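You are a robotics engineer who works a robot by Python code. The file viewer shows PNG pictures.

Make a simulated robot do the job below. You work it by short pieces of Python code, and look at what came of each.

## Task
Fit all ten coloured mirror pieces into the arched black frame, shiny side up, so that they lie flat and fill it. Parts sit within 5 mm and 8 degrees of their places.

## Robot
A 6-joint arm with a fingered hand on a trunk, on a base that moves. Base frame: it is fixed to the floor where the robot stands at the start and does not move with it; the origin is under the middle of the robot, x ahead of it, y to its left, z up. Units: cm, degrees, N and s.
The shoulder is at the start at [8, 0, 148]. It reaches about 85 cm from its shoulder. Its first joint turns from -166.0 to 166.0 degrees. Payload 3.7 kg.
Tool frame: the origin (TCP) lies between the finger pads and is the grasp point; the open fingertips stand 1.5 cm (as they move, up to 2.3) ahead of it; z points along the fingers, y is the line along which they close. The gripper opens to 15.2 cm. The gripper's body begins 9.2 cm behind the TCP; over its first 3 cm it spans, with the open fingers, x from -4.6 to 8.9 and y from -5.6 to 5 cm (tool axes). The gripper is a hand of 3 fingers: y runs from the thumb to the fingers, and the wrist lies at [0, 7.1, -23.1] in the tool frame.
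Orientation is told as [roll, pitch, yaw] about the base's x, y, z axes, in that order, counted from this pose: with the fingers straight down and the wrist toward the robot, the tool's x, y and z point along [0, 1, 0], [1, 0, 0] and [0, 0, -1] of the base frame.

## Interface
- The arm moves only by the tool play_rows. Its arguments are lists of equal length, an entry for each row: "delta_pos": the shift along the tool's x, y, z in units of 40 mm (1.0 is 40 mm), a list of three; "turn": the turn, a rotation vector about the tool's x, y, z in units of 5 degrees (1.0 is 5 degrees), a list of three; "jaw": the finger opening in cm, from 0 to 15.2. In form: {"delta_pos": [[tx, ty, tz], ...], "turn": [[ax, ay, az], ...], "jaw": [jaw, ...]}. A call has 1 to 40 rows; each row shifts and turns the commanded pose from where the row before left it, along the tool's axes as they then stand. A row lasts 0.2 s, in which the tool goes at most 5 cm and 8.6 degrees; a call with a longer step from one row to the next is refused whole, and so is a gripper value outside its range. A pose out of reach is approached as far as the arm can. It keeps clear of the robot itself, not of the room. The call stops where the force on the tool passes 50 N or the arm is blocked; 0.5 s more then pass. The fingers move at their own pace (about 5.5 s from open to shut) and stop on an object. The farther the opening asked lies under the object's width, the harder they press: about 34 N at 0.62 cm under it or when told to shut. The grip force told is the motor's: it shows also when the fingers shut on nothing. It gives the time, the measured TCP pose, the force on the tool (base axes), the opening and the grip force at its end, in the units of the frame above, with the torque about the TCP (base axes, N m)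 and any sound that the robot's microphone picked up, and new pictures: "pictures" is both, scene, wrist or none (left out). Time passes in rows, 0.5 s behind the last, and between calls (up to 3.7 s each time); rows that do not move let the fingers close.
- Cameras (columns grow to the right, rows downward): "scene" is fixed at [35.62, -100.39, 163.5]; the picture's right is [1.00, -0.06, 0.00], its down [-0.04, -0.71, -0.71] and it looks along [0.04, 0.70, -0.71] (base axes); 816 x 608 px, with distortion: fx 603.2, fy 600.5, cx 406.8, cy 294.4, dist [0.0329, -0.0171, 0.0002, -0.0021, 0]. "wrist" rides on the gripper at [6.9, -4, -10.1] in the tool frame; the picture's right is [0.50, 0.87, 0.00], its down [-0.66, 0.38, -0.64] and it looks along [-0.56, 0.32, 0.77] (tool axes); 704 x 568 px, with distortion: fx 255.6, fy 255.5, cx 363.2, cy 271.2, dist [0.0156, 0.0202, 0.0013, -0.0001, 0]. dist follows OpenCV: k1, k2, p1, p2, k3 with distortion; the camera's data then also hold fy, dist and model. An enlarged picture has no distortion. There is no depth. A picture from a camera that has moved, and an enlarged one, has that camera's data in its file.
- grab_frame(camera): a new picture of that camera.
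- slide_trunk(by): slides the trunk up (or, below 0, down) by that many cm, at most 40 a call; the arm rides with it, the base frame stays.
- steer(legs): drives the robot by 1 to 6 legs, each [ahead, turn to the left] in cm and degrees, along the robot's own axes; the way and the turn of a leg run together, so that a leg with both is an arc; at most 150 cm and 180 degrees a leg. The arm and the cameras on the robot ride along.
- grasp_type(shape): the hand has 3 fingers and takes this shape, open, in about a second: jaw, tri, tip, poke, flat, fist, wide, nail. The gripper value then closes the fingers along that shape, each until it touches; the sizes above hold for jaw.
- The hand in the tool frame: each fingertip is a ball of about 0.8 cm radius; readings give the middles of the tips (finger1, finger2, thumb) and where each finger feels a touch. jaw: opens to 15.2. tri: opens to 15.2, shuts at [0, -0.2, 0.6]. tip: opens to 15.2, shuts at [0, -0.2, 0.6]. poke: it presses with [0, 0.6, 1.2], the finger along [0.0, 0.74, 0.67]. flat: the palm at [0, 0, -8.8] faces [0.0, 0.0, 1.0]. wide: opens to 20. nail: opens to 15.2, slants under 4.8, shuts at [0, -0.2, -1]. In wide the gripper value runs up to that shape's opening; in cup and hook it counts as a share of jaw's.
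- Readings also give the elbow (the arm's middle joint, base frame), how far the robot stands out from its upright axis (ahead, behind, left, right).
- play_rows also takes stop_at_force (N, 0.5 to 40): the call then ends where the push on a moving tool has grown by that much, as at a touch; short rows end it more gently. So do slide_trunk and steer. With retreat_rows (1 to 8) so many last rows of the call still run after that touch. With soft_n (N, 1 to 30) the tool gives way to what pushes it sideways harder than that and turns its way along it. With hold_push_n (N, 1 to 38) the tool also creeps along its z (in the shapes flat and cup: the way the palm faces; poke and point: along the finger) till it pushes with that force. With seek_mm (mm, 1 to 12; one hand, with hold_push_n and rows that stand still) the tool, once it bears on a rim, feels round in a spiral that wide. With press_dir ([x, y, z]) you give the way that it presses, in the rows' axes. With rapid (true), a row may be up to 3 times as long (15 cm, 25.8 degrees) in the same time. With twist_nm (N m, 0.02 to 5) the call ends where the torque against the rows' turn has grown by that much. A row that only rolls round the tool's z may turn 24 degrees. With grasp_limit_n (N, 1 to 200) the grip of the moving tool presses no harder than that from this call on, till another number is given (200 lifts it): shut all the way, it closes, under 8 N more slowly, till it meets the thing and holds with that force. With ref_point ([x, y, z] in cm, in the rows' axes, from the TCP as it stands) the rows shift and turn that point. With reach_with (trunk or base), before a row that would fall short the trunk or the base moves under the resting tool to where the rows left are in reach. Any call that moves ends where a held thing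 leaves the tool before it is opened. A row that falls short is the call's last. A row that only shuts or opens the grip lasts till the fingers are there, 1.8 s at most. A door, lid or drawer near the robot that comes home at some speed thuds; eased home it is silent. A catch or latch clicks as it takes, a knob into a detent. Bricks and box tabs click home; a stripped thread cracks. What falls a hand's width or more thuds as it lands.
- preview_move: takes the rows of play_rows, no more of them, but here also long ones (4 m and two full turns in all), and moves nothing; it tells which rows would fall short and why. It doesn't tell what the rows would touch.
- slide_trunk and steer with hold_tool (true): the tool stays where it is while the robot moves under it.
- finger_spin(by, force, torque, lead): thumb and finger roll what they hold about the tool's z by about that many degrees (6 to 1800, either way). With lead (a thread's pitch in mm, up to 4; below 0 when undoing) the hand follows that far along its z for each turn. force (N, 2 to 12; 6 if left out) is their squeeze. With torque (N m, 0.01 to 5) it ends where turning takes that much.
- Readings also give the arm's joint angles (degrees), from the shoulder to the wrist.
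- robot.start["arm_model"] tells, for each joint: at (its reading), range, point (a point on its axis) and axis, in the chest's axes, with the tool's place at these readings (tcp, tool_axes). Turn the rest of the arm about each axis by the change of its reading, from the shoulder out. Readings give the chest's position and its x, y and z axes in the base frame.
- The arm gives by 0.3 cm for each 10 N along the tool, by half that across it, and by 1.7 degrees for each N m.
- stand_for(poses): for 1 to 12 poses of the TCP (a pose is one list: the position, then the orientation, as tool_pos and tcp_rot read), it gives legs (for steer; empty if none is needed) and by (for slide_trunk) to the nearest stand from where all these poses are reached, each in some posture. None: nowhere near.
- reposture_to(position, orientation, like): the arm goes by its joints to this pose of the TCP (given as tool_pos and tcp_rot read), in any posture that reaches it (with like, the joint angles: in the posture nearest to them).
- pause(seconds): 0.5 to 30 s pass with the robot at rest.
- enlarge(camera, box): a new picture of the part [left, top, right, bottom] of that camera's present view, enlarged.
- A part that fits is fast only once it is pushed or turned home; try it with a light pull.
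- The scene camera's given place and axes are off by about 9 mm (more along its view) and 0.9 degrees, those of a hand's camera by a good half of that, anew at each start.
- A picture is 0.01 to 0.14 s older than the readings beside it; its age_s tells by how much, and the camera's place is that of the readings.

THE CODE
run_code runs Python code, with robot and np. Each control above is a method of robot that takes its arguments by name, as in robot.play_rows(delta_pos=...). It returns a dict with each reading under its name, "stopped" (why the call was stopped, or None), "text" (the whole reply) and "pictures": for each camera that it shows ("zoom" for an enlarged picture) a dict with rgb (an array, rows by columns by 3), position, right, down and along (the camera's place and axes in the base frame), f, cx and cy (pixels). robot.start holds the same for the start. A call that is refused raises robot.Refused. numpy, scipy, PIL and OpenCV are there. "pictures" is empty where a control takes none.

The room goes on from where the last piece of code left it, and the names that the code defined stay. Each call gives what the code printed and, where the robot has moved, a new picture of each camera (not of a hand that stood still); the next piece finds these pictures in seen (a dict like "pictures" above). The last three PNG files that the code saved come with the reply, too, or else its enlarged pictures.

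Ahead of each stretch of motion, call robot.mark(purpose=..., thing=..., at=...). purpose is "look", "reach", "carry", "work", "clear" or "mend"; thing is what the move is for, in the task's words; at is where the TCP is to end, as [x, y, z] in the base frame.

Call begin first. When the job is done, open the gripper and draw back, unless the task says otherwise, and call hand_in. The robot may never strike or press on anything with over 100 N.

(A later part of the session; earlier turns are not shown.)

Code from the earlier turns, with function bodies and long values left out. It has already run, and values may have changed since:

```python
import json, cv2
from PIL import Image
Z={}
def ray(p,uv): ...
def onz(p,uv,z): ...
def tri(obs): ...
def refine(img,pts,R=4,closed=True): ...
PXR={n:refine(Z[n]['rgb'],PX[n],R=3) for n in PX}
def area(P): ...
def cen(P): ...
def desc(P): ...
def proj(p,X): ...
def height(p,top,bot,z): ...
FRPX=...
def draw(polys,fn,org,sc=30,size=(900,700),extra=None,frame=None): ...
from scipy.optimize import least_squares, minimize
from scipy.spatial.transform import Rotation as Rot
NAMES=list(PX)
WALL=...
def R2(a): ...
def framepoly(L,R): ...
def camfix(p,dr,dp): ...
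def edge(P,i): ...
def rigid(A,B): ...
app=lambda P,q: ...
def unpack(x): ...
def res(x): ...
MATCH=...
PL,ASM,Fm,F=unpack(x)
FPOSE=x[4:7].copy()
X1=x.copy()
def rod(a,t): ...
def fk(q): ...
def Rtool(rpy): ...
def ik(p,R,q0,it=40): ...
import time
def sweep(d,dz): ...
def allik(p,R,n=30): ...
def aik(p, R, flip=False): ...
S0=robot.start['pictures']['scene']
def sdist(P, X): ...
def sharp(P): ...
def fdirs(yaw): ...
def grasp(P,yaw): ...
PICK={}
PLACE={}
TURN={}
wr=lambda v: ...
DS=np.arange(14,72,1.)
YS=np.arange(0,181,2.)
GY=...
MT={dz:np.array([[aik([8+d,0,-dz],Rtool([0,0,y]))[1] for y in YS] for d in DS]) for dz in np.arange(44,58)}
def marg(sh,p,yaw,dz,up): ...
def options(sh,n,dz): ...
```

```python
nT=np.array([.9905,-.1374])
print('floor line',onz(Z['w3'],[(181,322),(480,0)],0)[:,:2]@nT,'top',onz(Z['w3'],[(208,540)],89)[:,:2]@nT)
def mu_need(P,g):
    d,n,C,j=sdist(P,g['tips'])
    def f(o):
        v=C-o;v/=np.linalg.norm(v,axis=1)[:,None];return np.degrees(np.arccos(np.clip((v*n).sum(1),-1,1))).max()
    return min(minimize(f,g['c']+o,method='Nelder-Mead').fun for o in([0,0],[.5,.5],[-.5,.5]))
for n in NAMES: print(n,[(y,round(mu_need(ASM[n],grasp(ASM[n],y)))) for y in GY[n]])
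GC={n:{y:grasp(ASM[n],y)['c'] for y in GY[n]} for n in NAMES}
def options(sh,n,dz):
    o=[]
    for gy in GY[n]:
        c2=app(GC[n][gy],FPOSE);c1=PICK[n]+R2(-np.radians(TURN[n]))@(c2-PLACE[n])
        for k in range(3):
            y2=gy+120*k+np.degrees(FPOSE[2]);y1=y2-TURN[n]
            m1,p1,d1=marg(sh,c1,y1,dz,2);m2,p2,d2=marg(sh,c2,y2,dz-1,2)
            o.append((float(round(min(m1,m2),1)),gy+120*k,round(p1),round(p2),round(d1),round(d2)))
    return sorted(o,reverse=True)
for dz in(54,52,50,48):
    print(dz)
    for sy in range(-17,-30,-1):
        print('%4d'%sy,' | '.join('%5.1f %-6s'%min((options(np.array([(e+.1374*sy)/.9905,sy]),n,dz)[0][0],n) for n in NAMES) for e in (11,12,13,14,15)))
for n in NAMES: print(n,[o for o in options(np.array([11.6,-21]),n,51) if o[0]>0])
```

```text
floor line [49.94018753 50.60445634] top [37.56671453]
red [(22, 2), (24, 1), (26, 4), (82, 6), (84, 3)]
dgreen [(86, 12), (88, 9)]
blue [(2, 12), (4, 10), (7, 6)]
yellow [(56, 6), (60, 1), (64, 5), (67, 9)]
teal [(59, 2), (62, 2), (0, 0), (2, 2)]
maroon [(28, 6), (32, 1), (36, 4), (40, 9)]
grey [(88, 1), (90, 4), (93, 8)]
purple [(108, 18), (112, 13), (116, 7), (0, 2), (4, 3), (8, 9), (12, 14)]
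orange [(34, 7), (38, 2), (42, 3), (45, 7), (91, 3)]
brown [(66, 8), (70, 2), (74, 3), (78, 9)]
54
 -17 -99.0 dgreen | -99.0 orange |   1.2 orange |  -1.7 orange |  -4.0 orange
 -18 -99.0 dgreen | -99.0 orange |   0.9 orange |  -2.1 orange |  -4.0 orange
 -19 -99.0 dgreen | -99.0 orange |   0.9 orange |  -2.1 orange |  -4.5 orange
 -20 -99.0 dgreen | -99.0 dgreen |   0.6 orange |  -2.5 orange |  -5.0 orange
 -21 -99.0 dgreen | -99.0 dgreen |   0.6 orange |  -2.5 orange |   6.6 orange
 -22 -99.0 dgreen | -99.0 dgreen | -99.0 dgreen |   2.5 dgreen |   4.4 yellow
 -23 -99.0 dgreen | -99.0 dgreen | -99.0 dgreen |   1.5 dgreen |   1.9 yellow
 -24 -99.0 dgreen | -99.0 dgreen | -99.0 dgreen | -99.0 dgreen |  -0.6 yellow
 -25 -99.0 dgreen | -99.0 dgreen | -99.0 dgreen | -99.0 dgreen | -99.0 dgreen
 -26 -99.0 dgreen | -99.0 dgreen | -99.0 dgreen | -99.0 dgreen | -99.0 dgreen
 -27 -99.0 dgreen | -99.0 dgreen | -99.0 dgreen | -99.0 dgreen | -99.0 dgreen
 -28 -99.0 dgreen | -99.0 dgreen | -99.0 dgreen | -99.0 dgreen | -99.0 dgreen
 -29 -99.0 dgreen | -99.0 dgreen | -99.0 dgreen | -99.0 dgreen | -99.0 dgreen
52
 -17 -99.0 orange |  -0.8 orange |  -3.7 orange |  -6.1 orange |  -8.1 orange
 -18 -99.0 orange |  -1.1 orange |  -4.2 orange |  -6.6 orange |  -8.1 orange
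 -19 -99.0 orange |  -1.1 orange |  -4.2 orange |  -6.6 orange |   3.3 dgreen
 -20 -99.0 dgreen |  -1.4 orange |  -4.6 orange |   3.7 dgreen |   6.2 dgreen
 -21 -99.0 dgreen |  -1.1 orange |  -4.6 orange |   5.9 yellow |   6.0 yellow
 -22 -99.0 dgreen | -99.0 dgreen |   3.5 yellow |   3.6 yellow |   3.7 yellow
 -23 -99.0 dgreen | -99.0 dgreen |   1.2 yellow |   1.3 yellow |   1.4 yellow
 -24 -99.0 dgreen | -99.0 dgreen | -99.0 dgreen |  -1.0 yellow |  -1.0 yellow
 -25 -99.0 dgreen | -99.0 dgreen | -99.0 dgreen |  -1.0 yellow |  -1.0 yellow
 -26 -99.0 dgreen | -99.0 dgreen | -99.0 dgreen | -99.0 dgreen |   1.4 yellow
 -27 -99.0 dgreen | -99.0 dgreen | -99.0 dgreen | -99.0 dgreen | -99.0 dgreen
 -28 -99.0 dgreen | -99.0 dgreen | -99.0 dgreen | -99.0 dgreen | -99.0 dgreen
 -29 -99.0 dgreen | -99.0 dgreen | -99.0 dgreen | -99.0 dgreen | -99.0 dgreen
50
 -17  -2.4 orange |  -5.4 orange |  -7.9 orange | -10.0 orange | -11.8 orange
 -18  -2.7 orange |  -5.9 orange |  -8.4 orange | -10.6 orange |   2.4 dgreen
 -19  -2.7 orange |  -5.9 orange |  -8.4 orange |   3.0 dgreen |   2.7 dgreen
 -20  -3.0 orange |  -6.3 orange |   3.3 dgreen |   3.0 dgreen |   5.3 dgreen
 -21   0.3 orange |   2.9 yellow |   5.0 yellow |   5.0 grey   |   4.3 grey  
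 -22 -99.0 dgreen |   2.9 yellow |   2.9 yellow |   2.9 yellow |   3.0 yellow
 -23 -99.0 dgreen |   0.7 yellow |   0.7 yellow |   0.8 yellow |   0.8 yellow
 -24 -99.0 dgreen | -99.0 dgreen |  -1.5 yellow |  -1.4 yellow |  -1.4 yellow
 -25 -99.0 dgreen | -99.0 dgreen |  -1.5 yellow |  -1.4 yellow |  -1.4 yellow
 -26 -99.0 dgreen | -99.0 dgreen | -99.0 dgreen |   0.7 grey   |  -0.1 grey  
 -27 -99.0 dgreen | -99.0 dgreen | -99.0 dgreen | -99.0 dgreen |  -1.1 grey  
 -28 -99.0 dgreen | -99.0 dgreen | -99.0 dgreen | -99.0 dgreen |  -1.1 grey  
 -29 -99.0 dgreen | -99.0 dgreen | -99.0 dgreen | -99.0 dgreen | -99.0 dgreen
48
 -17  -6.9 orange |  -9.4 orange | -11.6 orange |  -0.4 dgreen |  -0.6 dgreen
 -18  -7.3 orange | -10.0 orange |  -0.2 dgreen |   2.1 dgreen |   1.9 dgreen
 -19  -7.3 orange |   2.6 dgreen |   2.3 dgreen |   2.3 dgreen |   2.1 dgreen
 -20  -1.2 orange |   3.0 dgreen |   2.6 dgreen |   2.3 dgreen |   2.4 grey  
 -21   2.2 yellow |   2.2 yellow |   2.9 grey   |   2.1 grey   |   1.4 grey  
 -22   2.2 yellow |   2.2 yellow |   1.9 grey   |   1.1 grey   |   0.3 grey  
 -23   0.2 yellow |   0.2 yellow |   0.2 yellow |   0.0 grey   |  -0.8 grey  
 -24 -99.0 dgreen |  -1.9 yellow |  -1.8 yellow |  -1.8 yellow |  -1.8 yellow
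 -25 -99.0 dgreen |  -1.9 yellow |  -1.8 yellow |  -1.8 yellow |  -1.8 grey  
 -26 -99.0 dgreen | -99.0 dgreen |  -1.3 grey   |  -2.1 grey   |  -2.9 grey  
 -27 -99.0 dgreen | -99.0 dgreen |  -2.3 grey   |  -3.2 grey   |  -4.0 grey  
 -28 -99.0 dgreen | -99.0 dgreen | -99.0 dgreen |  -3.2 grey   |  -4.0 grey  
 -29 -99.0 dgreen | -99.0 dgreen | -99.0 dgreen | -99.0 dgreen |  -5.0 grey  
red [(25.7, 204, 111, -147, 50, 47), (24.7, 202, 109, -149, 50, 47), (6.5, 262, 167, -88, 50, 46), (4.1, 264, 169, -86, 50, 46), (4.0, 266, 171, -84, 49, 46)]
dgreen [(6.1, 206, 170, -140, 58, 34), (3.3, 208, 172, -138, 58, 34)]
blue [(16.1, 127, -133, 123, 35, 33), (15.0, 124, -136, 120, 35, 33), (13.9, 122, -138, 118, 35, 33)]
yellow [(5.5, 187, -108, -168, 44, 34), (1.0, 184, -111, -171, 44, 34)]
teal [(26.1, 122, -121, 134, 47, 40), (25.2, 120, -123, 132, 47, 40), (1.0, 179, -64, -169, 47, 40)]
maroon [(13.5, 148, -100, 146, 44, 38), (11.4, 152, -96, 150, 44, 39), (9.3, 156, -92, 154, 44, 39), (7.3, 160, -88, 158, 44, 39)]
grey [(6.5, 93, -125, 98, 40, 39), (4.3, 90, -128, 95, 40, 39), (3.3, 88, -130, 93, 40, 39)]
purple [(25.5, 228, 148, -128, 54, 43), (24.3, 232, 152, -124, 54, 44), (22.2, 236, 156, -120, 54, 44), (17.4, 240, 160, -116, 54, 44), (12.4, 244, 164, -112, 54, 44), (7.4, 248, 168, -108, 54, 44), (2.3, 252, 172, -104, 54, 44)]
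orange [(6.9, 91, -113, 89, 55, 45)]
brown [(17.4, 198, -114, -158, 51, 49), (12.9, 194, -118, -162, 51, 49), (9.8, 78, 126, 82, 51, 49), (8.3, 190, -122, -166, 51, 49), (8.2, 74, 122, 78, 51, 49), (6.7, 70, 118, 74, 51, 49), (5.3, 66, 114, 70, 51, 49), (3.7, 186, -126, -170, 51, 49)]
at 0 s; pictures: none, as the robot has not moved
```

```python
ST=dict(robot.start); LOG=[]
def upd(r,show=True):
    global ST
    for k,v in r.items():
        if k not in('pictures',): ST[k]=v
    LOG.append({k:v for k,v in r.items() if k!='pictures'})
    if show: print(r['text'] if show=='all' else 't %.1f pos %s rot %s F %s w %s ff %s stop %s\n  tips %s %s'%(r['time_s'],r['tool_pos'],r['tcp_rot'],r['ft_force'],r['gripper_width'],r['finger_force'],r['stopped'],r.get('fingertips'),[l for l in r['text'].split('\n') if any(w in l for w in('touch','sound','mean','short','heard'))]))
    return r
def cur(): return np.array(ST['tool_pos'],float),Rtool(ST['tcp_rot'])
def chest(): return np.array(ST['chest position'],float),np.array(ST['chest axes'],float).T
def shoulder(): c,C=chest(); return c+C@[8,0,0]
def wik(p,R,ch=None):
    c,C=ch or chest(); return aik(C.T@(np.array(p)-c),C.T@R)
def torows(poses,start=None):
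    p,R=start or cur();dp=[];tn=[]
    for p2,R2_ in poses:
        dp.append((R.T@(p2-p)/4).tolist());tn.append((Rot.from_matrix(R.T@R2_).as_rotvec(degrees=True)/5).tolist());p,R=p2,R2_
    return dp,tn
def resample(fn,vmax=3.5,wmax=8.0,N=240,ease=2):
    S=np.linspace(0,1,N+1);P=[fn(s) for s in S]
    c=np.r_[0,np.cumsum([max(np.linalg.norm(b[0]-a[0])/vmax,np.degrees(Rot.from_matrix(a[1].T@b[1]).magnitude())/wmax,1e-9) for a,b in zip(P,P[1:])])]
    n=1
    while True:
        w=np.minimum(1,np.minimum(np.arange(1,n+1),np.arange(n,0,-1))/(ease+1))
        if w.sum()>=c[-1]: break
        n+=1
    return [fn(s) for s in np.interp(np.cumsum(w)/w.sum()*c[-1],c,S)]
def line(p2,R2_,start=None,**k):
    p,R=start or cur();rv=Rot.from_matrix(R.T@R2_).as_rotvec();p2=np.array(p2,float)
    return resample(lambda s:(p+s*(p2-p),R@Rot.from_rotvec(s*rv).as_matrix()),N=20,**k)
def chk(poses):
    o=[wik(*q) for q in poses];return round(min(m for q,m in o),1),(o[-1][0].round() if o[-1][0] is not None else None)
def chs(x,y,h,z=147.87): return np.array([x,y,z]),Rot.from_euler('z',h,degrees=True).as_matrix()
bp=[chs(0,0,h) for h in(0,-25,-50,-74)]+[chs(4.7*s,-16.7*s,-74) for s in(.3,.6,1)]+[chs(4.7,-16.7,h) for h in(-55,-30)]
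for p,y in[((20,-50,101),55),((20,-53,101),57),((22,-52,102),57),((20,-54,103),57),((24,-50,101),57)]:
    print(p,y,[round(wik(p,Rtool([0,0,y]),c)[1]) for c in bp])
ps=line([20,-52,101],Rtool([0,0,57]));print(len(ps),chk(ps))
dp,tn=torows(ps);print(robot.preview_move(delta_pos=dp,turn=tn,jaw=[10]*len(dp))['text'])
```

```text
(20, -50, 101) 55 [34, 30, 26, 23, 18, 14, 10, 13, 17]
(20, -53, 101) 57 [40, 34, 30, 28, 22, 18, 14, 16, 20]
(22, -52, 102) 57 [36, 31, 27, 25, 19, 15, 10, 12, 16]
(20, -54, 103) 57 [38, 32, 28, 26, 20, 16, 11, 13, 17]
(24, -50, 101) 57 [35, 30, 26, 24, 18, 14, 8, 11, 15]
10 (np.float64(3.6), array([  71.,   35.,   67.,  -31.,  -77., -128.]))
every row is in reach
fingertips at the last pose, as now bent (base frame): [[16.2, -44.5, 100.3], [28.4, -52.5, 100.3], [15.4, -59.1, 100.3]]
at 0 s; pictures: scene, wrist
```

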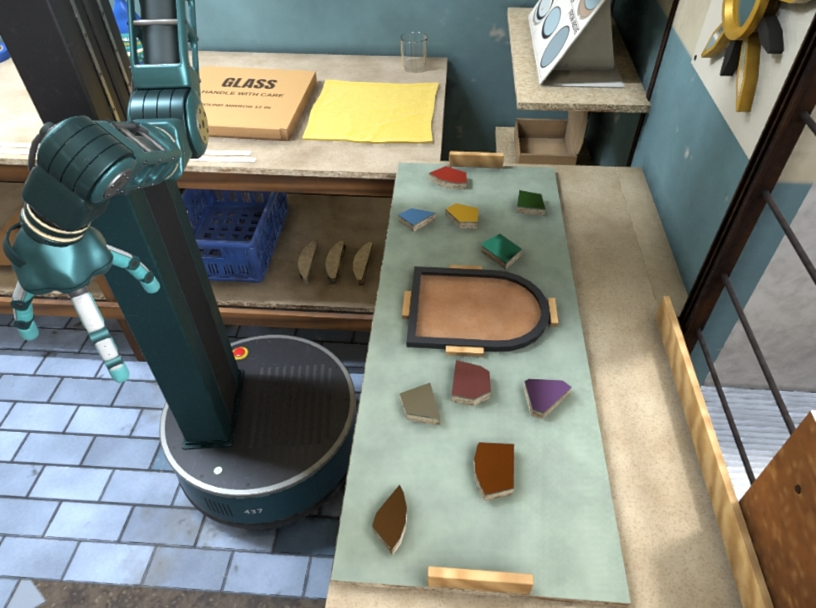

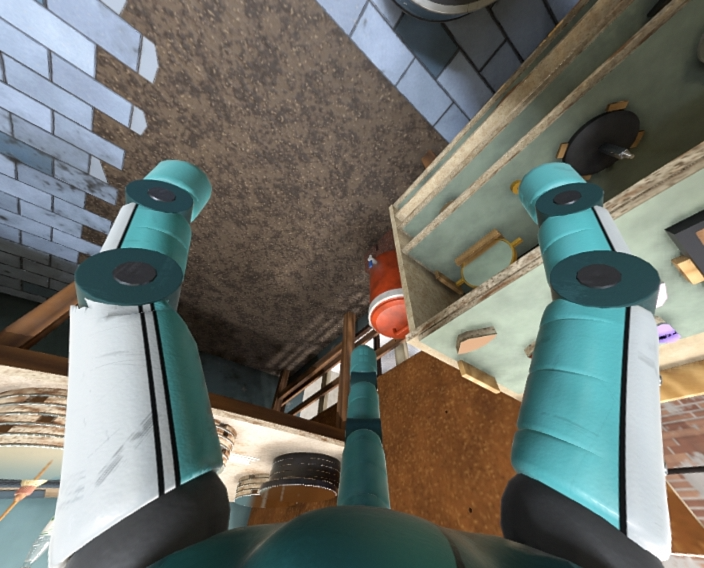

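```python
def zoom(cam,box,name=None,save=True):
    r=robot.enlarge(camera=cam,box=[int(round(b)) for b in box]);p=r['pictures']['zoom'];p['cam']=cam;p['tool']=cur();p['tips']=np.array(ST['fingertips'])
    if name:
        Z[name]=p
        if save: Image.fromarray(p['rgb']).save(name+'.png')
    return p
for k in('w1','w2','w3'): Z[k]['tool']=cur();Z[k]['cam']='wrist'
zoom('scene',[0,240,200,390],'h0',False)
def play(poses,jaw,start=None,show=True,**k):
    dp,tn=torows(poses,start)
    if np.isscalar(jaw): jaw=[jaw]*len(dp)
    return upd(robot.play_rows(delta_pos=dp,turn=tn,jaw=[float(j) for j in jaw],**k),show)
robot.mark(purpose='reach',thing='brown mirror piece',at=[35.3,-66.1,91.8])
r=play(line([20,-53,101],Rtool([0,0,57])),7.0,show='all')
zoom('scene',proj(S0,cur()[0])[0].tolist()*2+np.array([-80,-70,80,50]),'h1',False)
zoom('wrist',[176,200,633,568],'wa',False)
r=upd(robot.steer(legs=[[0,-74],[17.4,0],[0,44]],hold_tool=True),'all')
zoom('scene',proj(S0,cur()[0])[0].tolist()*2+np.array([-80,-70,80,50]),'h2')
zoom('wrist',[176,200,633,568],'wb')
Image.fromarray(Z['wa']['rgb']).save('wa.png')
```

```text
time_s: 2.5
tool_pos: [20.0, -53.13, 100.86]
tcp_rot: [0.0, -0.2, 57.0]
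ft_force: [-0.4, -0.2, -0.4]
ft_torque: [0.0, 0.02, 0.01]
gripper_width: 6.9
finger_force: 0.0
shape: jaw
fingertips: [[3.68, 2.11, 0.63], [-3.66, 2.09, 0.58], [0.03, -4.33, 0.55]]
joint angles: [71.4, 37.2, 0.0, 62.8, -31.3, -75.1, -127.0]
elbow: [15.43, -22.45, 123.07]
joints allow a turn about the tool's z of: [50.0, -40.0]
trunk travel left (down, up): [-84.0, 0.0]
robot x, y, heading: [-0.18, 0.0, 0.1]
stands out: [29.7, 26.8, 30.4, 60.3]
chest position: [-0.05, -0.03, 147.87]
chest axes: [[1.0, 0.0, -0.0001], [0.0, 1.0, 0.0002], [0.0001, -0.0002, 1.0]]
time_s: 23.5
tool_pos: [19.97, -53.14, 100.82]
tcp_rot: [0.1, 0.1, 57.1]
ft_force: [0.3, 0.2, -0.3]
ft_torque: [0.01, 0.0, -0.01]
gripper_width: 6.91
finger_force: 0.1
shape: jaw
fingertips: [[3.68, 2.11, 0.63], [-3.66, 2.09, 0.58], [0.03, -4.33, 0.55]]
joint angles: [35.5, 2.1, 0.0, 117.6, -33.0, -94.6, -132.8]
elbow: [13.63, -24.74, 113.8]
trunk travel left (down, up): [-84.0, 0.0]
robot x, y, heading: [4.77, -16.43, -29.9]
stands out: [38.8, 26.8, 30.4, 32.0]
chest position: [4.74, -16.58, 147.92]
chest axes: [[0.8673, -0.4978, 0.0], [0.4978, 0.8673, 0.0001], [0.0, -0.0001, 1.0]]
at 24 s; pictures: scene, wrist, h2.png, wb.png, wa.png
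```

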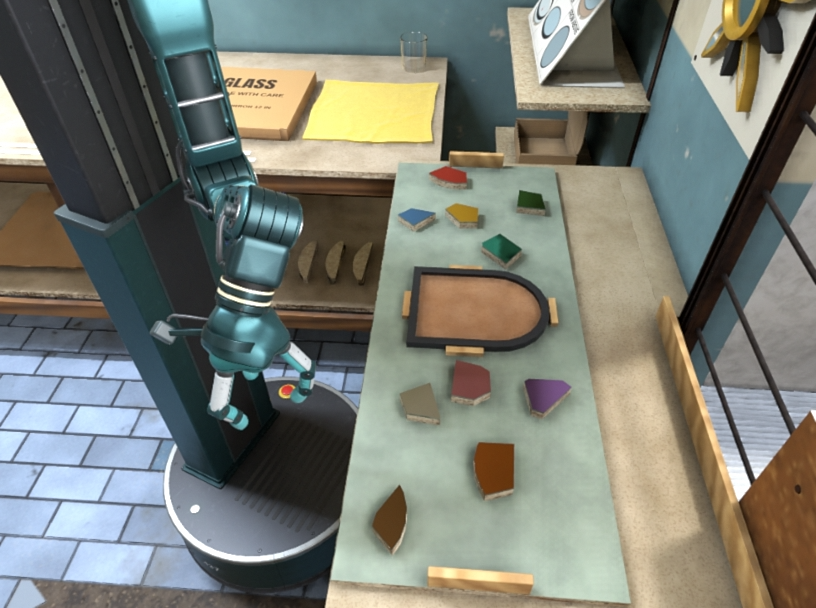

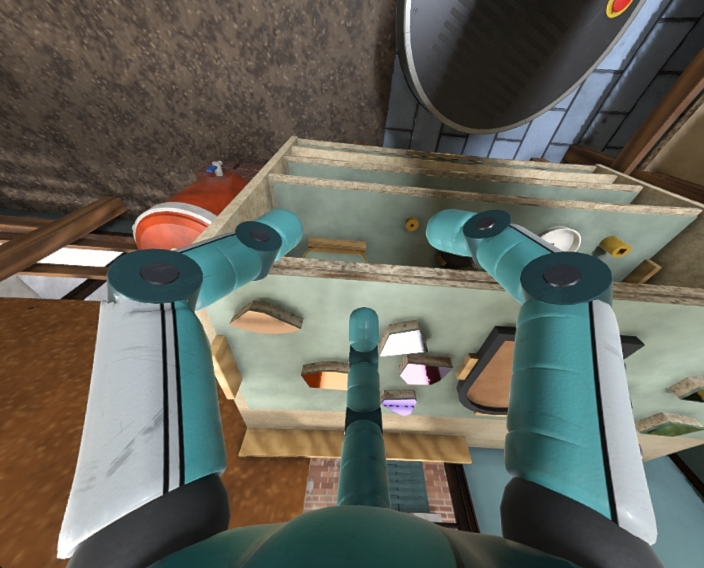

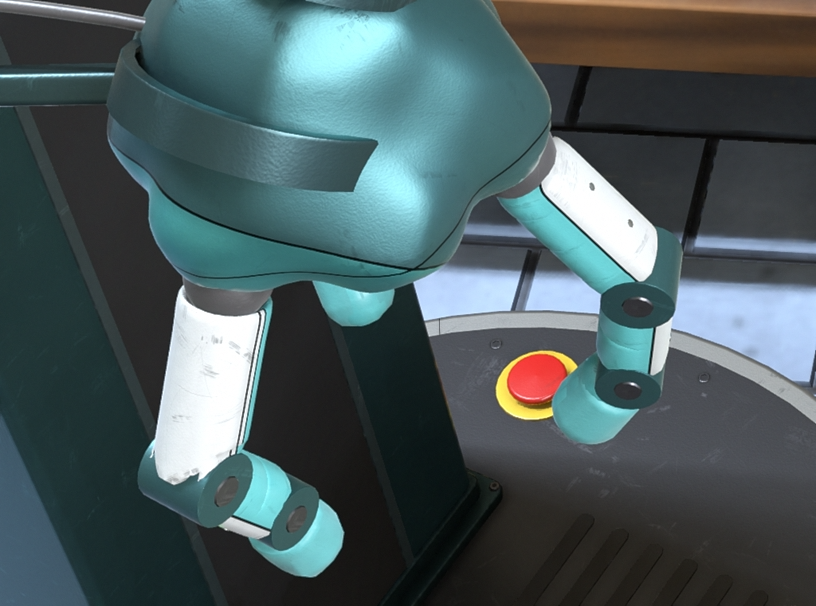

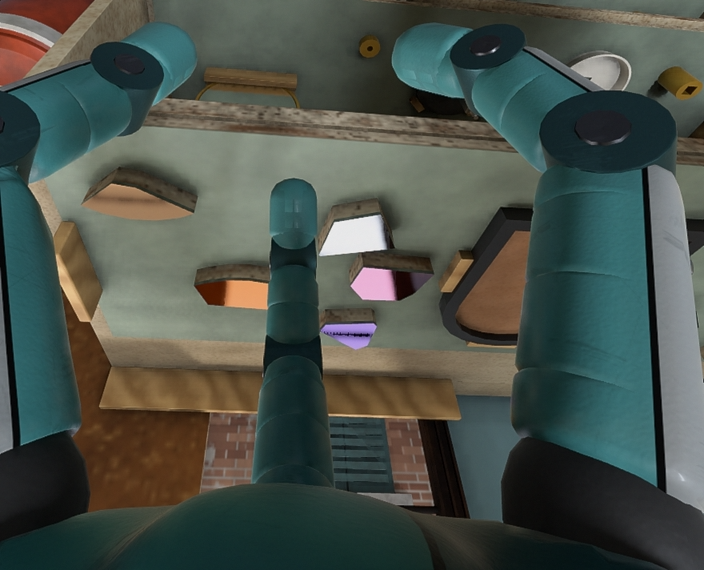

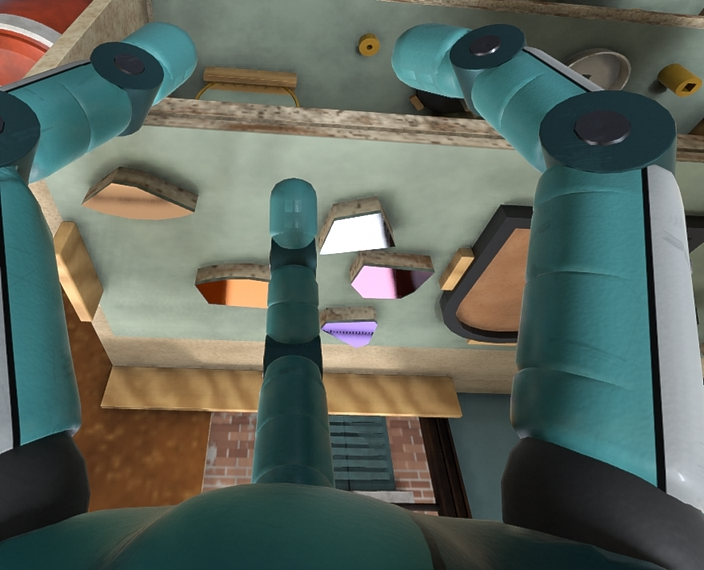

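```python
zoom('wrist',[222,285,352,400],'wb1');zoom('wrist',[370,305,520,425],'wb2');zoom('wrist',[604,320,704,445],'wb3')
for k in('wa','wb','wb1'): 
    p,R=Z[k]['tool'];print(R.T@(Z[k]['position']-p),R.T@Z[k]['right'],R.T@Z[k]['along'])
p,R=Z['w1']['tool'];k='w1';print(R.T@(Z[k]['position']-p),R.T@Z[k]['right'],R.T@Z[k]['along'])
```

```text
[  6.75992028  -3.91348951 -10.11372224] [ 4.99594734e-01  8.66260659e-01 -5.76189515e-04] [-0.55653458  0.3213049   0.76622623]
[  6.77015221  -3.9215689  -10.12137029] [ 0.50146902  0.86517031 -0.00173478] [-0.55632171  0.32392874  0.76516601]
[  6.77015221  -3.9215689  -10.12137029] [ 0.50146902  0.86517031 -0.00173478] [-0.55632171  0.32392874  0.76516601]
[  6.82        -3.81245362 -10.0566693 ] [0.5006     0.86569833 0.00171093] [-0.5576      0.32086433  0.76556118]
at 24 s; pictures: wb1.png, wb2.png, wb3.png
```

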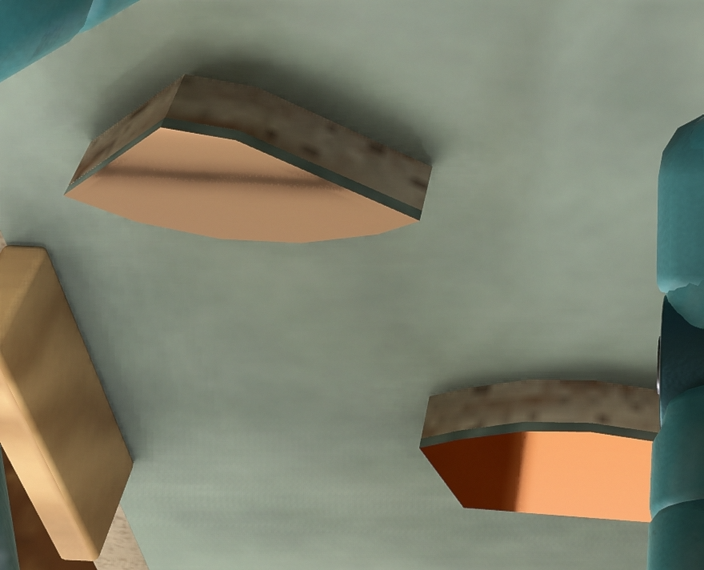

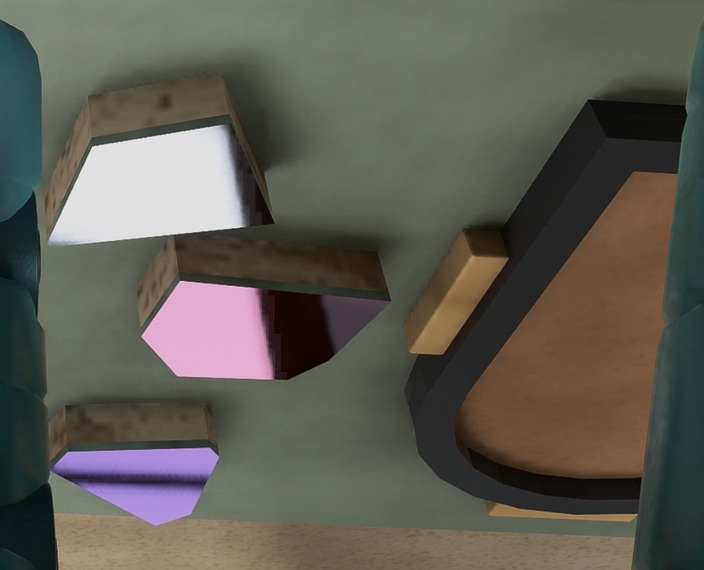

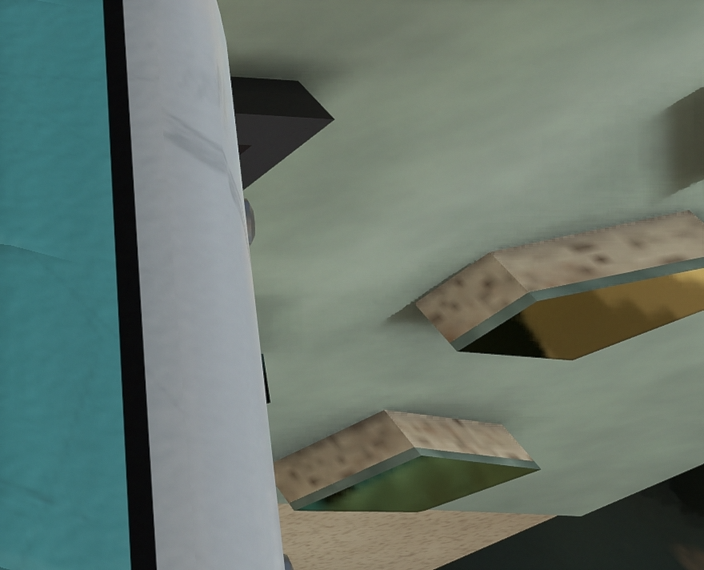

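```python
OBS=[]  # (picture, object, vertex, level, uv)
for n in NAMES:
    for i,uv in enumerate(PXR[n]): OBS.append((n,n,i,'t',uv))
for n,i,b in [('red',4,(533,392)),('dgreen',1,(504,397)),('blue',0,(383,402)),('yellow',1,(508,399)),('teal',1,(435,444)),('maroon',1,(428,476)),('grey',1,(549,462)),('purple',1,(373,470)),('orange',4,(339,528)),('brown',2,(418,569))]: OBS.append((n,n,i,'b',b))
for i,(k,q) in enumerate(FRPX): OBS.append((k,'fi',i,'t',q))
OBS+=[('fl','fo',0,'t',(157,497)),('fl','fo',14,'t',(205,38)),('fl','fo',0,'b',(157,528)),('fl','fi',14,'b',(247,90.5)),('fr','fi',12,'b',(326,118))]
def addobs(k,**d):
    for n,v in d.items():
        for i,uv in v.items(): OBS.append((k,n.rstrip('_'),i,'b' if n.endswith('_') else 't',uv))
addobs('w1',brown={7:(414,298),2:(277,372),1:(286,331),0:(314,318)})
addobs('w2',fo={0:(546,186)},fi={0:(594,181)},fo_={0:(521,172)})
addobs('wb1',brown={2:(64,194),1:(163,127),0:(238,141),7:(420,221)},orange={4:(420,447),5:(464,507)},brown_={1:(184,75),7:(432,164)})
addobs('wb2',grey={0:(92,146),4:(229,124),3:(274,223)},maroon={0:(180,280),5:(390,300),1:(141,336),2:(177,376),3:(287,379),4:(329,361)},purple={0:(67,451),5:(211,448),4:(219,455),3:(191,515),2:(157,525)},fo={0:(606,137)},fo_={0:(588,99)},fi={0:(634,171)})
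addobs('wb3',fo={14:(334,119)},fo_={14:(298,81)},yellow={0:(534,301),1:(457,351),2:(572,360)},dgreen={0:(420,456),4:(541,469),1:(293,510)},yellow_={0:(494,252),1:(413,303)},dgreen_={0:(387,410)})
def cax(p): return np.stack([p['right'],p['down'],p['along']],1)
def fixcam(p,C,v=None):
    q={k:p[k] for k in p if k not in('right','down','along','position')}
    A=cax(p)
    if p.get('cam')=='wrist':
        U,_,V=np.linalg.svd(A);A=U@V
        pos=p['position']+A@C['wp'];A=A@Rot.from_rotvec(C['wr']).as_matrix()
        if v is not None:
            M=Rot.from_rotvec(v[3:]).as_matrix();A=M@A;t=p['tool'][0];pos=t+M@(pos-t)+v[:3]
    else:
        pos=p['position']+C['sp'];A=Rot.from_rotvec(C['sr']).as_matrix()@A
    q['position']=pos;q['right'],q['down'],q['along']=A.T;return q
def verts(C,n,lv):
    if n=='fi': P=app(framepoly(*C['LR']),C['fp']);z=C['z0']+C['fh'][0]-(C['fh'][1] if lv=='b' else 0)
    elif n=='fo':
        w=C['fw'][0];P=app(framepoly(C['LR'][0]+w,C['LR'][1]+w)-[w,0],C['fp']);z=C['z0']+(C['fh'][0] if lv=='t' else 0)
    else: P=C[n].reshape(-1,2);z=C['z0']+(C['th'] if lv=='t' else 0)
    return np.c_[P,np.full(len(P),z[0])]
class Pack:
    def __init__(s,C,keys): s.C=C;s.keys=keys;s.n=[np.size(C[k]) for k in keys]
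    def x(s): return np.concatenate([np.ravel(s.C[k]) for k in s.keys]).astype(float)
    def un(s,x):
        D=dict(s.C);i=0
        for k,n in zip(s.keys,s.n): D[k]=x[i:i+n];i+=n
        return D
CAL=dict(sr=np.r_[X1[:2],0],sp=np.zeros(3),wr=np.zeros(3),wp=np.zeros(3),z0=np.array([89.6]),th=np.array([1.7]),LR=X1[2:4],fp=X1[4:7],fh=np.array([1.26,.8]),fw=np.array([1.5]),gap=X1[7:9])
for k,n in enumerate(NAMES): CAL[n]=PL[n].ravel();CAL['a_'+n]=X1[9+3*k:12+3*k]
VIEW={'w1':'v0','w2':'v0','wb1':'v1','wb2':'v1','wb3':'v1'}
for v in set(VIEW.values()): CAL[v]=np.zeros(6)
def puzres(C):
    A={n:app(C[n].reshape(-1,2)-cen(C[n].reshape(-1,2)),C['a_'+n]) for n in NAMES};F=framepoly(*C['LR']);g,gw=C['gap'];r=[]
    for a,i,b,j in MATCH:
        e=edge(A[a],i);f=edge(A[b],j);r+=[(f[1]-e[0])@e[3]-g,(f[0]-e[1])@e[3]-g,.3*((f[0]+f[1]-e[0]-e[1])/2)@e[2]]
    for a,i,j in WALL:
        e=edge(A[a],i);f=edge(F,j);r+=[(f[0]-e[0])@f[3]-gw,(f[0]-e[1])@f[3]-gw]
    return np.array(r)/.015
def priors(C):
    return np.concatenate([C['sr']/np.radians(.6),C['sp']/.7,C['wr']/np.radians(.35),C['wp']/.35]+[C[v]/np.r_[[.05]*3,[np.radians(.1)]*3] for v in sorted(set(VIEW.values()))])
def ptres(C):
    cams={k:fixcam(Z[k],C,C.get(VIEW.get(k))) for k in set(o[0] for o in OBS)};V={};r=[]
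    for k,n,i,lv,uv in OBS:
        if (n,lv) not in V: V[n,lv]=verts(C,n,lv)
        r.append((proj(cams[k],V[n,lv][i])[0]-uv)/(.6 if k==n and lv=='t' else 1.5))
    return np.concatenate(r)
pk=Pack(CAL,list(CAL));t=time.time()
so=least_squares(lambda x:(lambda C:np.r_[ptres(C),puzres(C),priors(C)])(pk.un(x)),pk.x(),loss='soft_l1',f_scale=2,x_scale='jac',max_nfev=12)
CAL=pk.un(so.x);SD=pk.un(np.sqrt(np.diag(np.linalg.pinv(so.jac.T@so.jac))));print(time.time()-t,so.cost,ptres(CAL).std())
for k in['sr','wr']: print(k,np.degrees(CAL[k]).round(2),np.degrees(SD[k]).round(2))
for k in['sp','wp','z0','th','LR','fp','fh','fw','gap','v0','v1']: print(k,CAL[k].round(3),SD[k].round(3))
print(cen(CAL['brown'].reshape(-1,2)),SD['brown'][:2])
```

```text
3.6202640533447266 60.58222214790548 0.6229259630874968
sr [ 0.67  0.39 -0.  ] [0.08 0.08 0.29]
wr [ 0.09 -0.11 -0.25] [0.11 0.19 0.23]
sp [ 0.     0.006 -0.007] [0.381 0.491 0.464]
wp [-0.265 -0.691 -0.243] [0.188 0.323 0.303]
z0 [89.598] [0.474]
th [1.685] [0.019]
LR [12.854  7.756] [0.096 0.06 ]
fp [ 41.446 -28.334  -0.139] [0.285 0.205 0.005]
fh [1.227 0.777] [0.027 0.053]
fw [1.368] [0.022]
gap [0.045 0.125] [0.028 0.035]
v0 [ 0.036 -0.111 -0.035 -0.003  0.001 -0.005] [0.055 0.09  0.051 0.002 0.002 0.003]
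v1 [-0.133 -0.026  0.068  0.001  0.001  0.003] [0.104 0.052 0.061 0.002 0.002 0.002]
[ 35.32365938 -66.1068412 ] [0.25504187 0.25952284]
at 24 s; pictures: none, as the robot has not moved
```

```python
def solve(C,keys,fun,it=6,hub=2.5,nrob=None):
    pk=Pack(C,keys);x=pk.x()
    for i in range(it):
        r=fun(pk.un(x));J=np.empty((len(r),len(x)))
        for j in range(len(x)):
            y=x.copy();y[j]+=1e-5;J[:,j]=(fun(pk.un(y))-r)/1e-5
        d=np.zeros(len(x));w=np.ones(len(r))
        for k in range(8):
            if k or i: w=1/(1+((r+J@d)/hub)**2)
            if nrob is not None: w[nrob:]=1
            H=J.T@(J*w[:,None])+1e-6*np.eye(len(x));d=-np.linalg.solve(H,J.T@(w*r))
        x=x+d
        if abs(d).max()<1e-3: break
    return pk.un(x),pk.un(np.sqrt(np.diag(np.linalg.inv(H)))),fun(pk.un(x))
CAL,SD,r=solve(CAL,list(CAL),lambda C:np.r_[ptres(C),puzres(C),priors(C)],nrob=2*len(OBS))
def rep():
    for k in['sr','wr']: print(k,np.degrees(CAL[k]).round(2),np.degrees(SD[k]).round(2))
    for k in['sp','wp','z0','th','LR','fp','fh','fw','gap']: print(k,CAL[k].round(3),SD[k].round(3))
    for v in sorted(set(VIEW.values())): print(v,CAL[v][:3].round(3),np.degrees(CAL[v][3:]).round(2))
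rep();print(ptres(CAL).std(),cen(CAL['brown'].reshape(-1,2)),SD['brown'][:2])
```

```text
sr [ 0.69  0.4  -0.21] [0.08 0.08 0.27]
wr [ 0.24 -0.11 -0.2 ] [0.1  0.18 0.21]
sp [ 0.431 -0.091  0.455] [0.355 0.466 0.435]
wp [ 0.069 -0.361 -0.155] [0.164 0.24  0.259]
z0 [89.495] [0.391]
th [1.693] [0.018]
LR [12.956  7.817] [0.091 0.056]
fp [ 42.179 -27.881  -0.142] [0.234 0.179 0.005]
fh [1.249 0.781] [0.027 0.05 ]
fw [1.385] [0.021]
gap [0.047 0.122] [0.028 0.034]
v0 [ 0.004  0.004 -0.024] [0.01 0.05 0.01]
v1 [-0.006 -0.004  0.022] [ 0.02 -0.02  0.  ]
0.6060823124398828 [ 35.87233461 -65.91656646] [0.21582082 0.24042465]
at 24 s; pictures: none, as the robot has not moved
```

```python
def P0(n): return CAL[n].reshape(-1,2)
def turn_of(n): return wr(np.degrees(CAL['a_'+n][2]+CAL['fp'][2]))
def pickgrasp(n,gy):
    y=wr(gy-np.degrees(CAL['a_'+n][2]));return grasp(P0(n),y)
g=pickgrasp('brown',74);print(g)
ps=line([*g['c'],99.5],Rtool([0,0,g['yaw']]));print(chk(ps))
r=play(ps,7.0)
r=upd(robot.slide_trunk(by=-4),'all')
zoom('wrist',[263,180,463,341],'wc')
zoom('wrist',[163,80,563,403],'wc2')
zoom('scene',proj(S0,cur()[0])[0].tolist()*2+np.array([-80,-55,80,65]),'h3')
```

```text
{'c': array([ 35.44385592, -66.44289069]), 'r': np.float64(2.938860491928413), 'ang': array([ 20.25433176,  -6.26708667, -23.01864263]), 'cd': array([2.74324537, 4.09104848, 1.87866587]), 'edges': array([7, 4, 1]), 'tips': array([[ 34.01548083, -63.8744971 ],
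       [ 38.38233756, -66.49007836],
       [ 33.93374938, -68.96409659]]), 'yaw': np.float64(59.0799934833353)}
(np.float64(20.6), array([  26.,   34.,   66.,  -36.,  -82., -115.]))
t 25.6 pos [35.52, -66.37, 99.49] rot [0.0, -0.3, 59.2] F [-0.7, -0.8, 0.2] w 6.91 ff 0.0 stop None
  tips [[3.68, 2.11, 0.63], [-3.66, 2.09, 0.58], [0.03, -4.33, 0.55]] []
time_s: 26.6
tool_pos: [35.34, -66.32, 95.51]
tcp_rot: [0.0, -0.3, 59.2]
ft_force: [-0.2, -0.2, -0.2]
ft_torque: [0.0, 0.02, 0.01]
gripper_width: 6.91
finger_force: 0.1
shape: jaw
fingertips: [[3.68, 2.11, 0.63], [-3.66, 2.09, 0.58], [0.03, -4.33, 0.55]]
joint angles: [25.6, 33.7, 0.0, 66.3, -35.8, -82.6, -115.5]
elbow: [24.1, -38.69, 117.48]
trunk travel left (down, up): [-80.0, 4.0]
robot x, y, heading: [4.77, -16.43, -29.9]
stands out: [58.7, 26.8, 30.4, 35.8]
chest position: [4.79, -16.45, 143.9]
chest axes: [[0.867, -0.4983, 0.0001], [0.4983, 0.867, 0.0001], [-0.0001, 0.0, 1.0]]
at 27 s; pictures: scene, wrist, wc.png, wc2.png, h3.png
```

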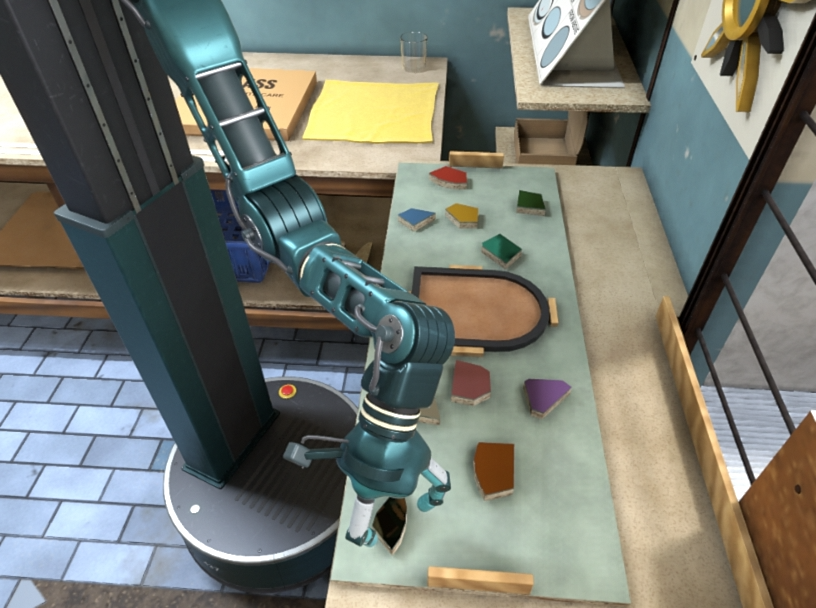

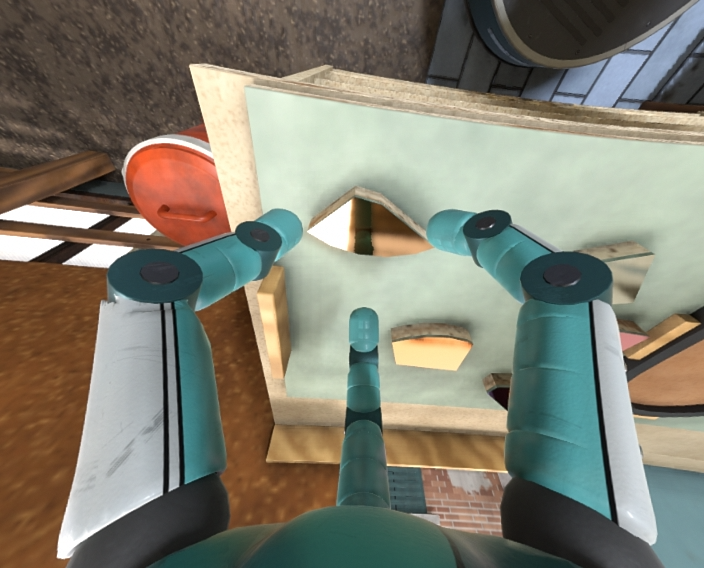

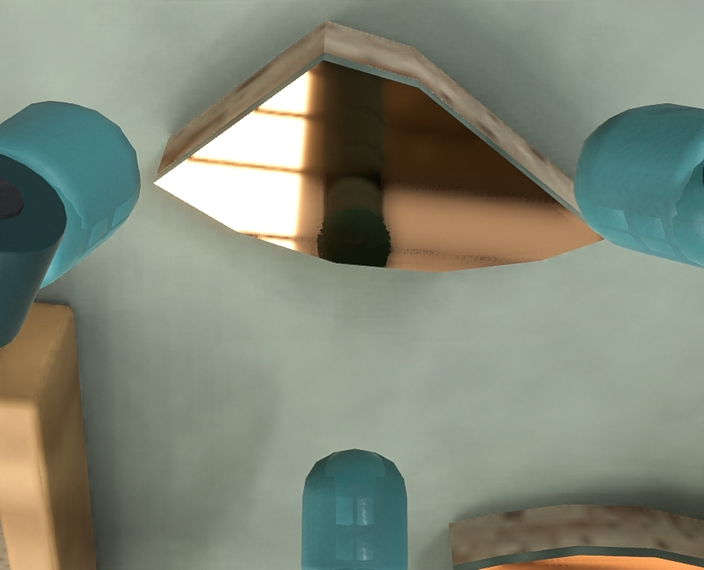

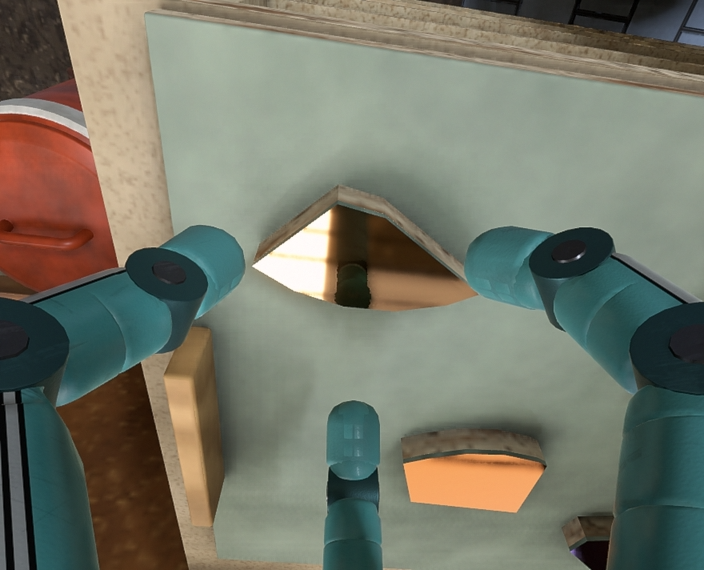

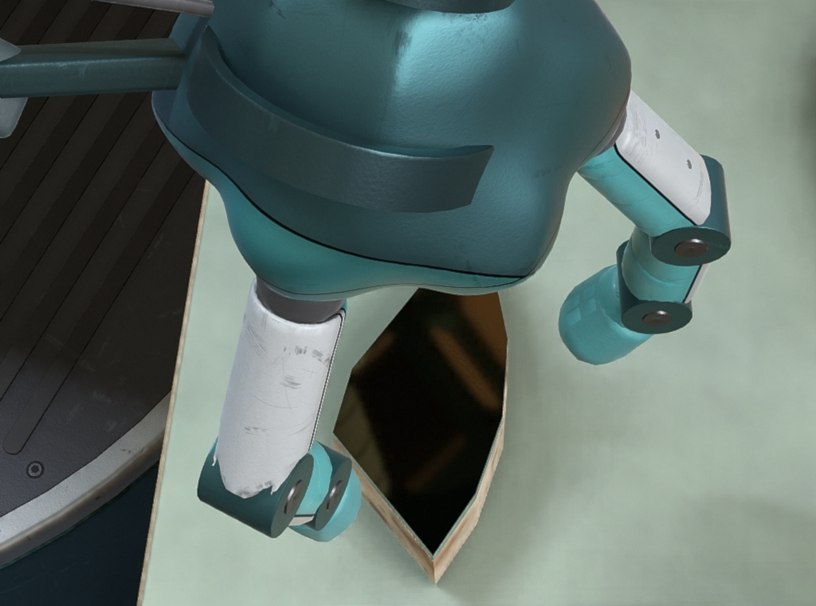

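```python
addobs('wc',brown={2:(153,183),1:(324,60),0:(418,87)},brown_={1:(327,21)},orange_={4:(450,523)})
addobs('wc2',orange={4:(403,463),5:(411,502),6:(517,513),7:(546,466)})
VIEW.update(wc='v2',wc2='v2');CAL['v2']=np.zeros(6)
MP=np.array([6.83,-3.92,-10.1]); MA=np.array([[.5,.8660,0],[-.6634,.3830,-.6428],[-.5567,.3214,.7660]]).T
U_,_,V_=np.linalg.svd(MA);MA=U_@V_
def toolof(p):
    U,_,V=np.linalg.svd(cax(p));R=U@V@MA.T;return p['position']-R@MP,R
print(toolof(Z['wc'])[0],cur()[0])
CAL,SD,r=solve(CAL,list(CAL),lambda C:np.r_[ptres(C),puzres(C),priors(C)],nrob=2*len(OBS))
rep();print(ptres(CAL).std(),cen(P0('brown')),SD['brown'][:2])
p,R=toolof(Z['wc']);T=p+Z['wc']['tips']@R.T
for k in('wc','h3'):
    c=fixcam(Z[k],CAL);uv=proj(c,T);print(uv.round());im=Z[k]['rgb'].copy()
    for X in T:
        d=X-c['position'];d/=np.linalg.norm(d);a=np.cross(d,[0,0,1]);a/=np.linalg.norm(a);b=np.cross(d,a);th=np.linspace(0,6.3,40)[:,None]
        cv2.polylines(im,[proj(c,X+.8*(a*np.cos(th)+b*np.sin(th))).round().astype(np.int32)],True,(255,0,0),1)
    Image.fromarray(im).save('o_'+k+'.png')
```

```text
[ 35.42718089 -66.35037347  95.59336765] [ 35.34 -66.32  95.51]
sr [ 0.68  0.4  -0.03] [0.08 0.08 0.17]
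wr [ 0.25 -0.02 -0.33] [0.09 0.13 0.14]
sp [0.564 0.178 0.388] [0.25  0.257 0.359]
wp [ 0.123 -0.329 -0.155] [0.141 0.232 0.256]
z0 [89.608] [0.335]
th [1.688] [0.014]
LR [12.922  7.796] [0.048 0.031]
fp [ 42.058 -27.799  -0.139] [0.135 0.12  0.003]
fh [1.246 0.779] [0.025 0.05 ]
fw [1.381] [0.019]
gap [0.048 0.121] [0.028 0.034]
v0 [ 0.005  0.002 -0.019] [-0.    0.04  0.  ]
v1 [0.008 0.007 0.05 ] [ 0.03 -0.05  0.03]
v2 [-0.015 -0.009 -0.033] [-0.02  0.04 -0.01]
0.5980415539272453 [ 35.89162614 -65.74972161] [0.14808655 0.14802958]
[[617. 166.]
 [343. 479.]
 [ 62. 162.]]
[[320. 205.]
 [588. 335.]
 [318. 503.]]
at 27 s; pictures: o_wc.png, o_h3.png
```

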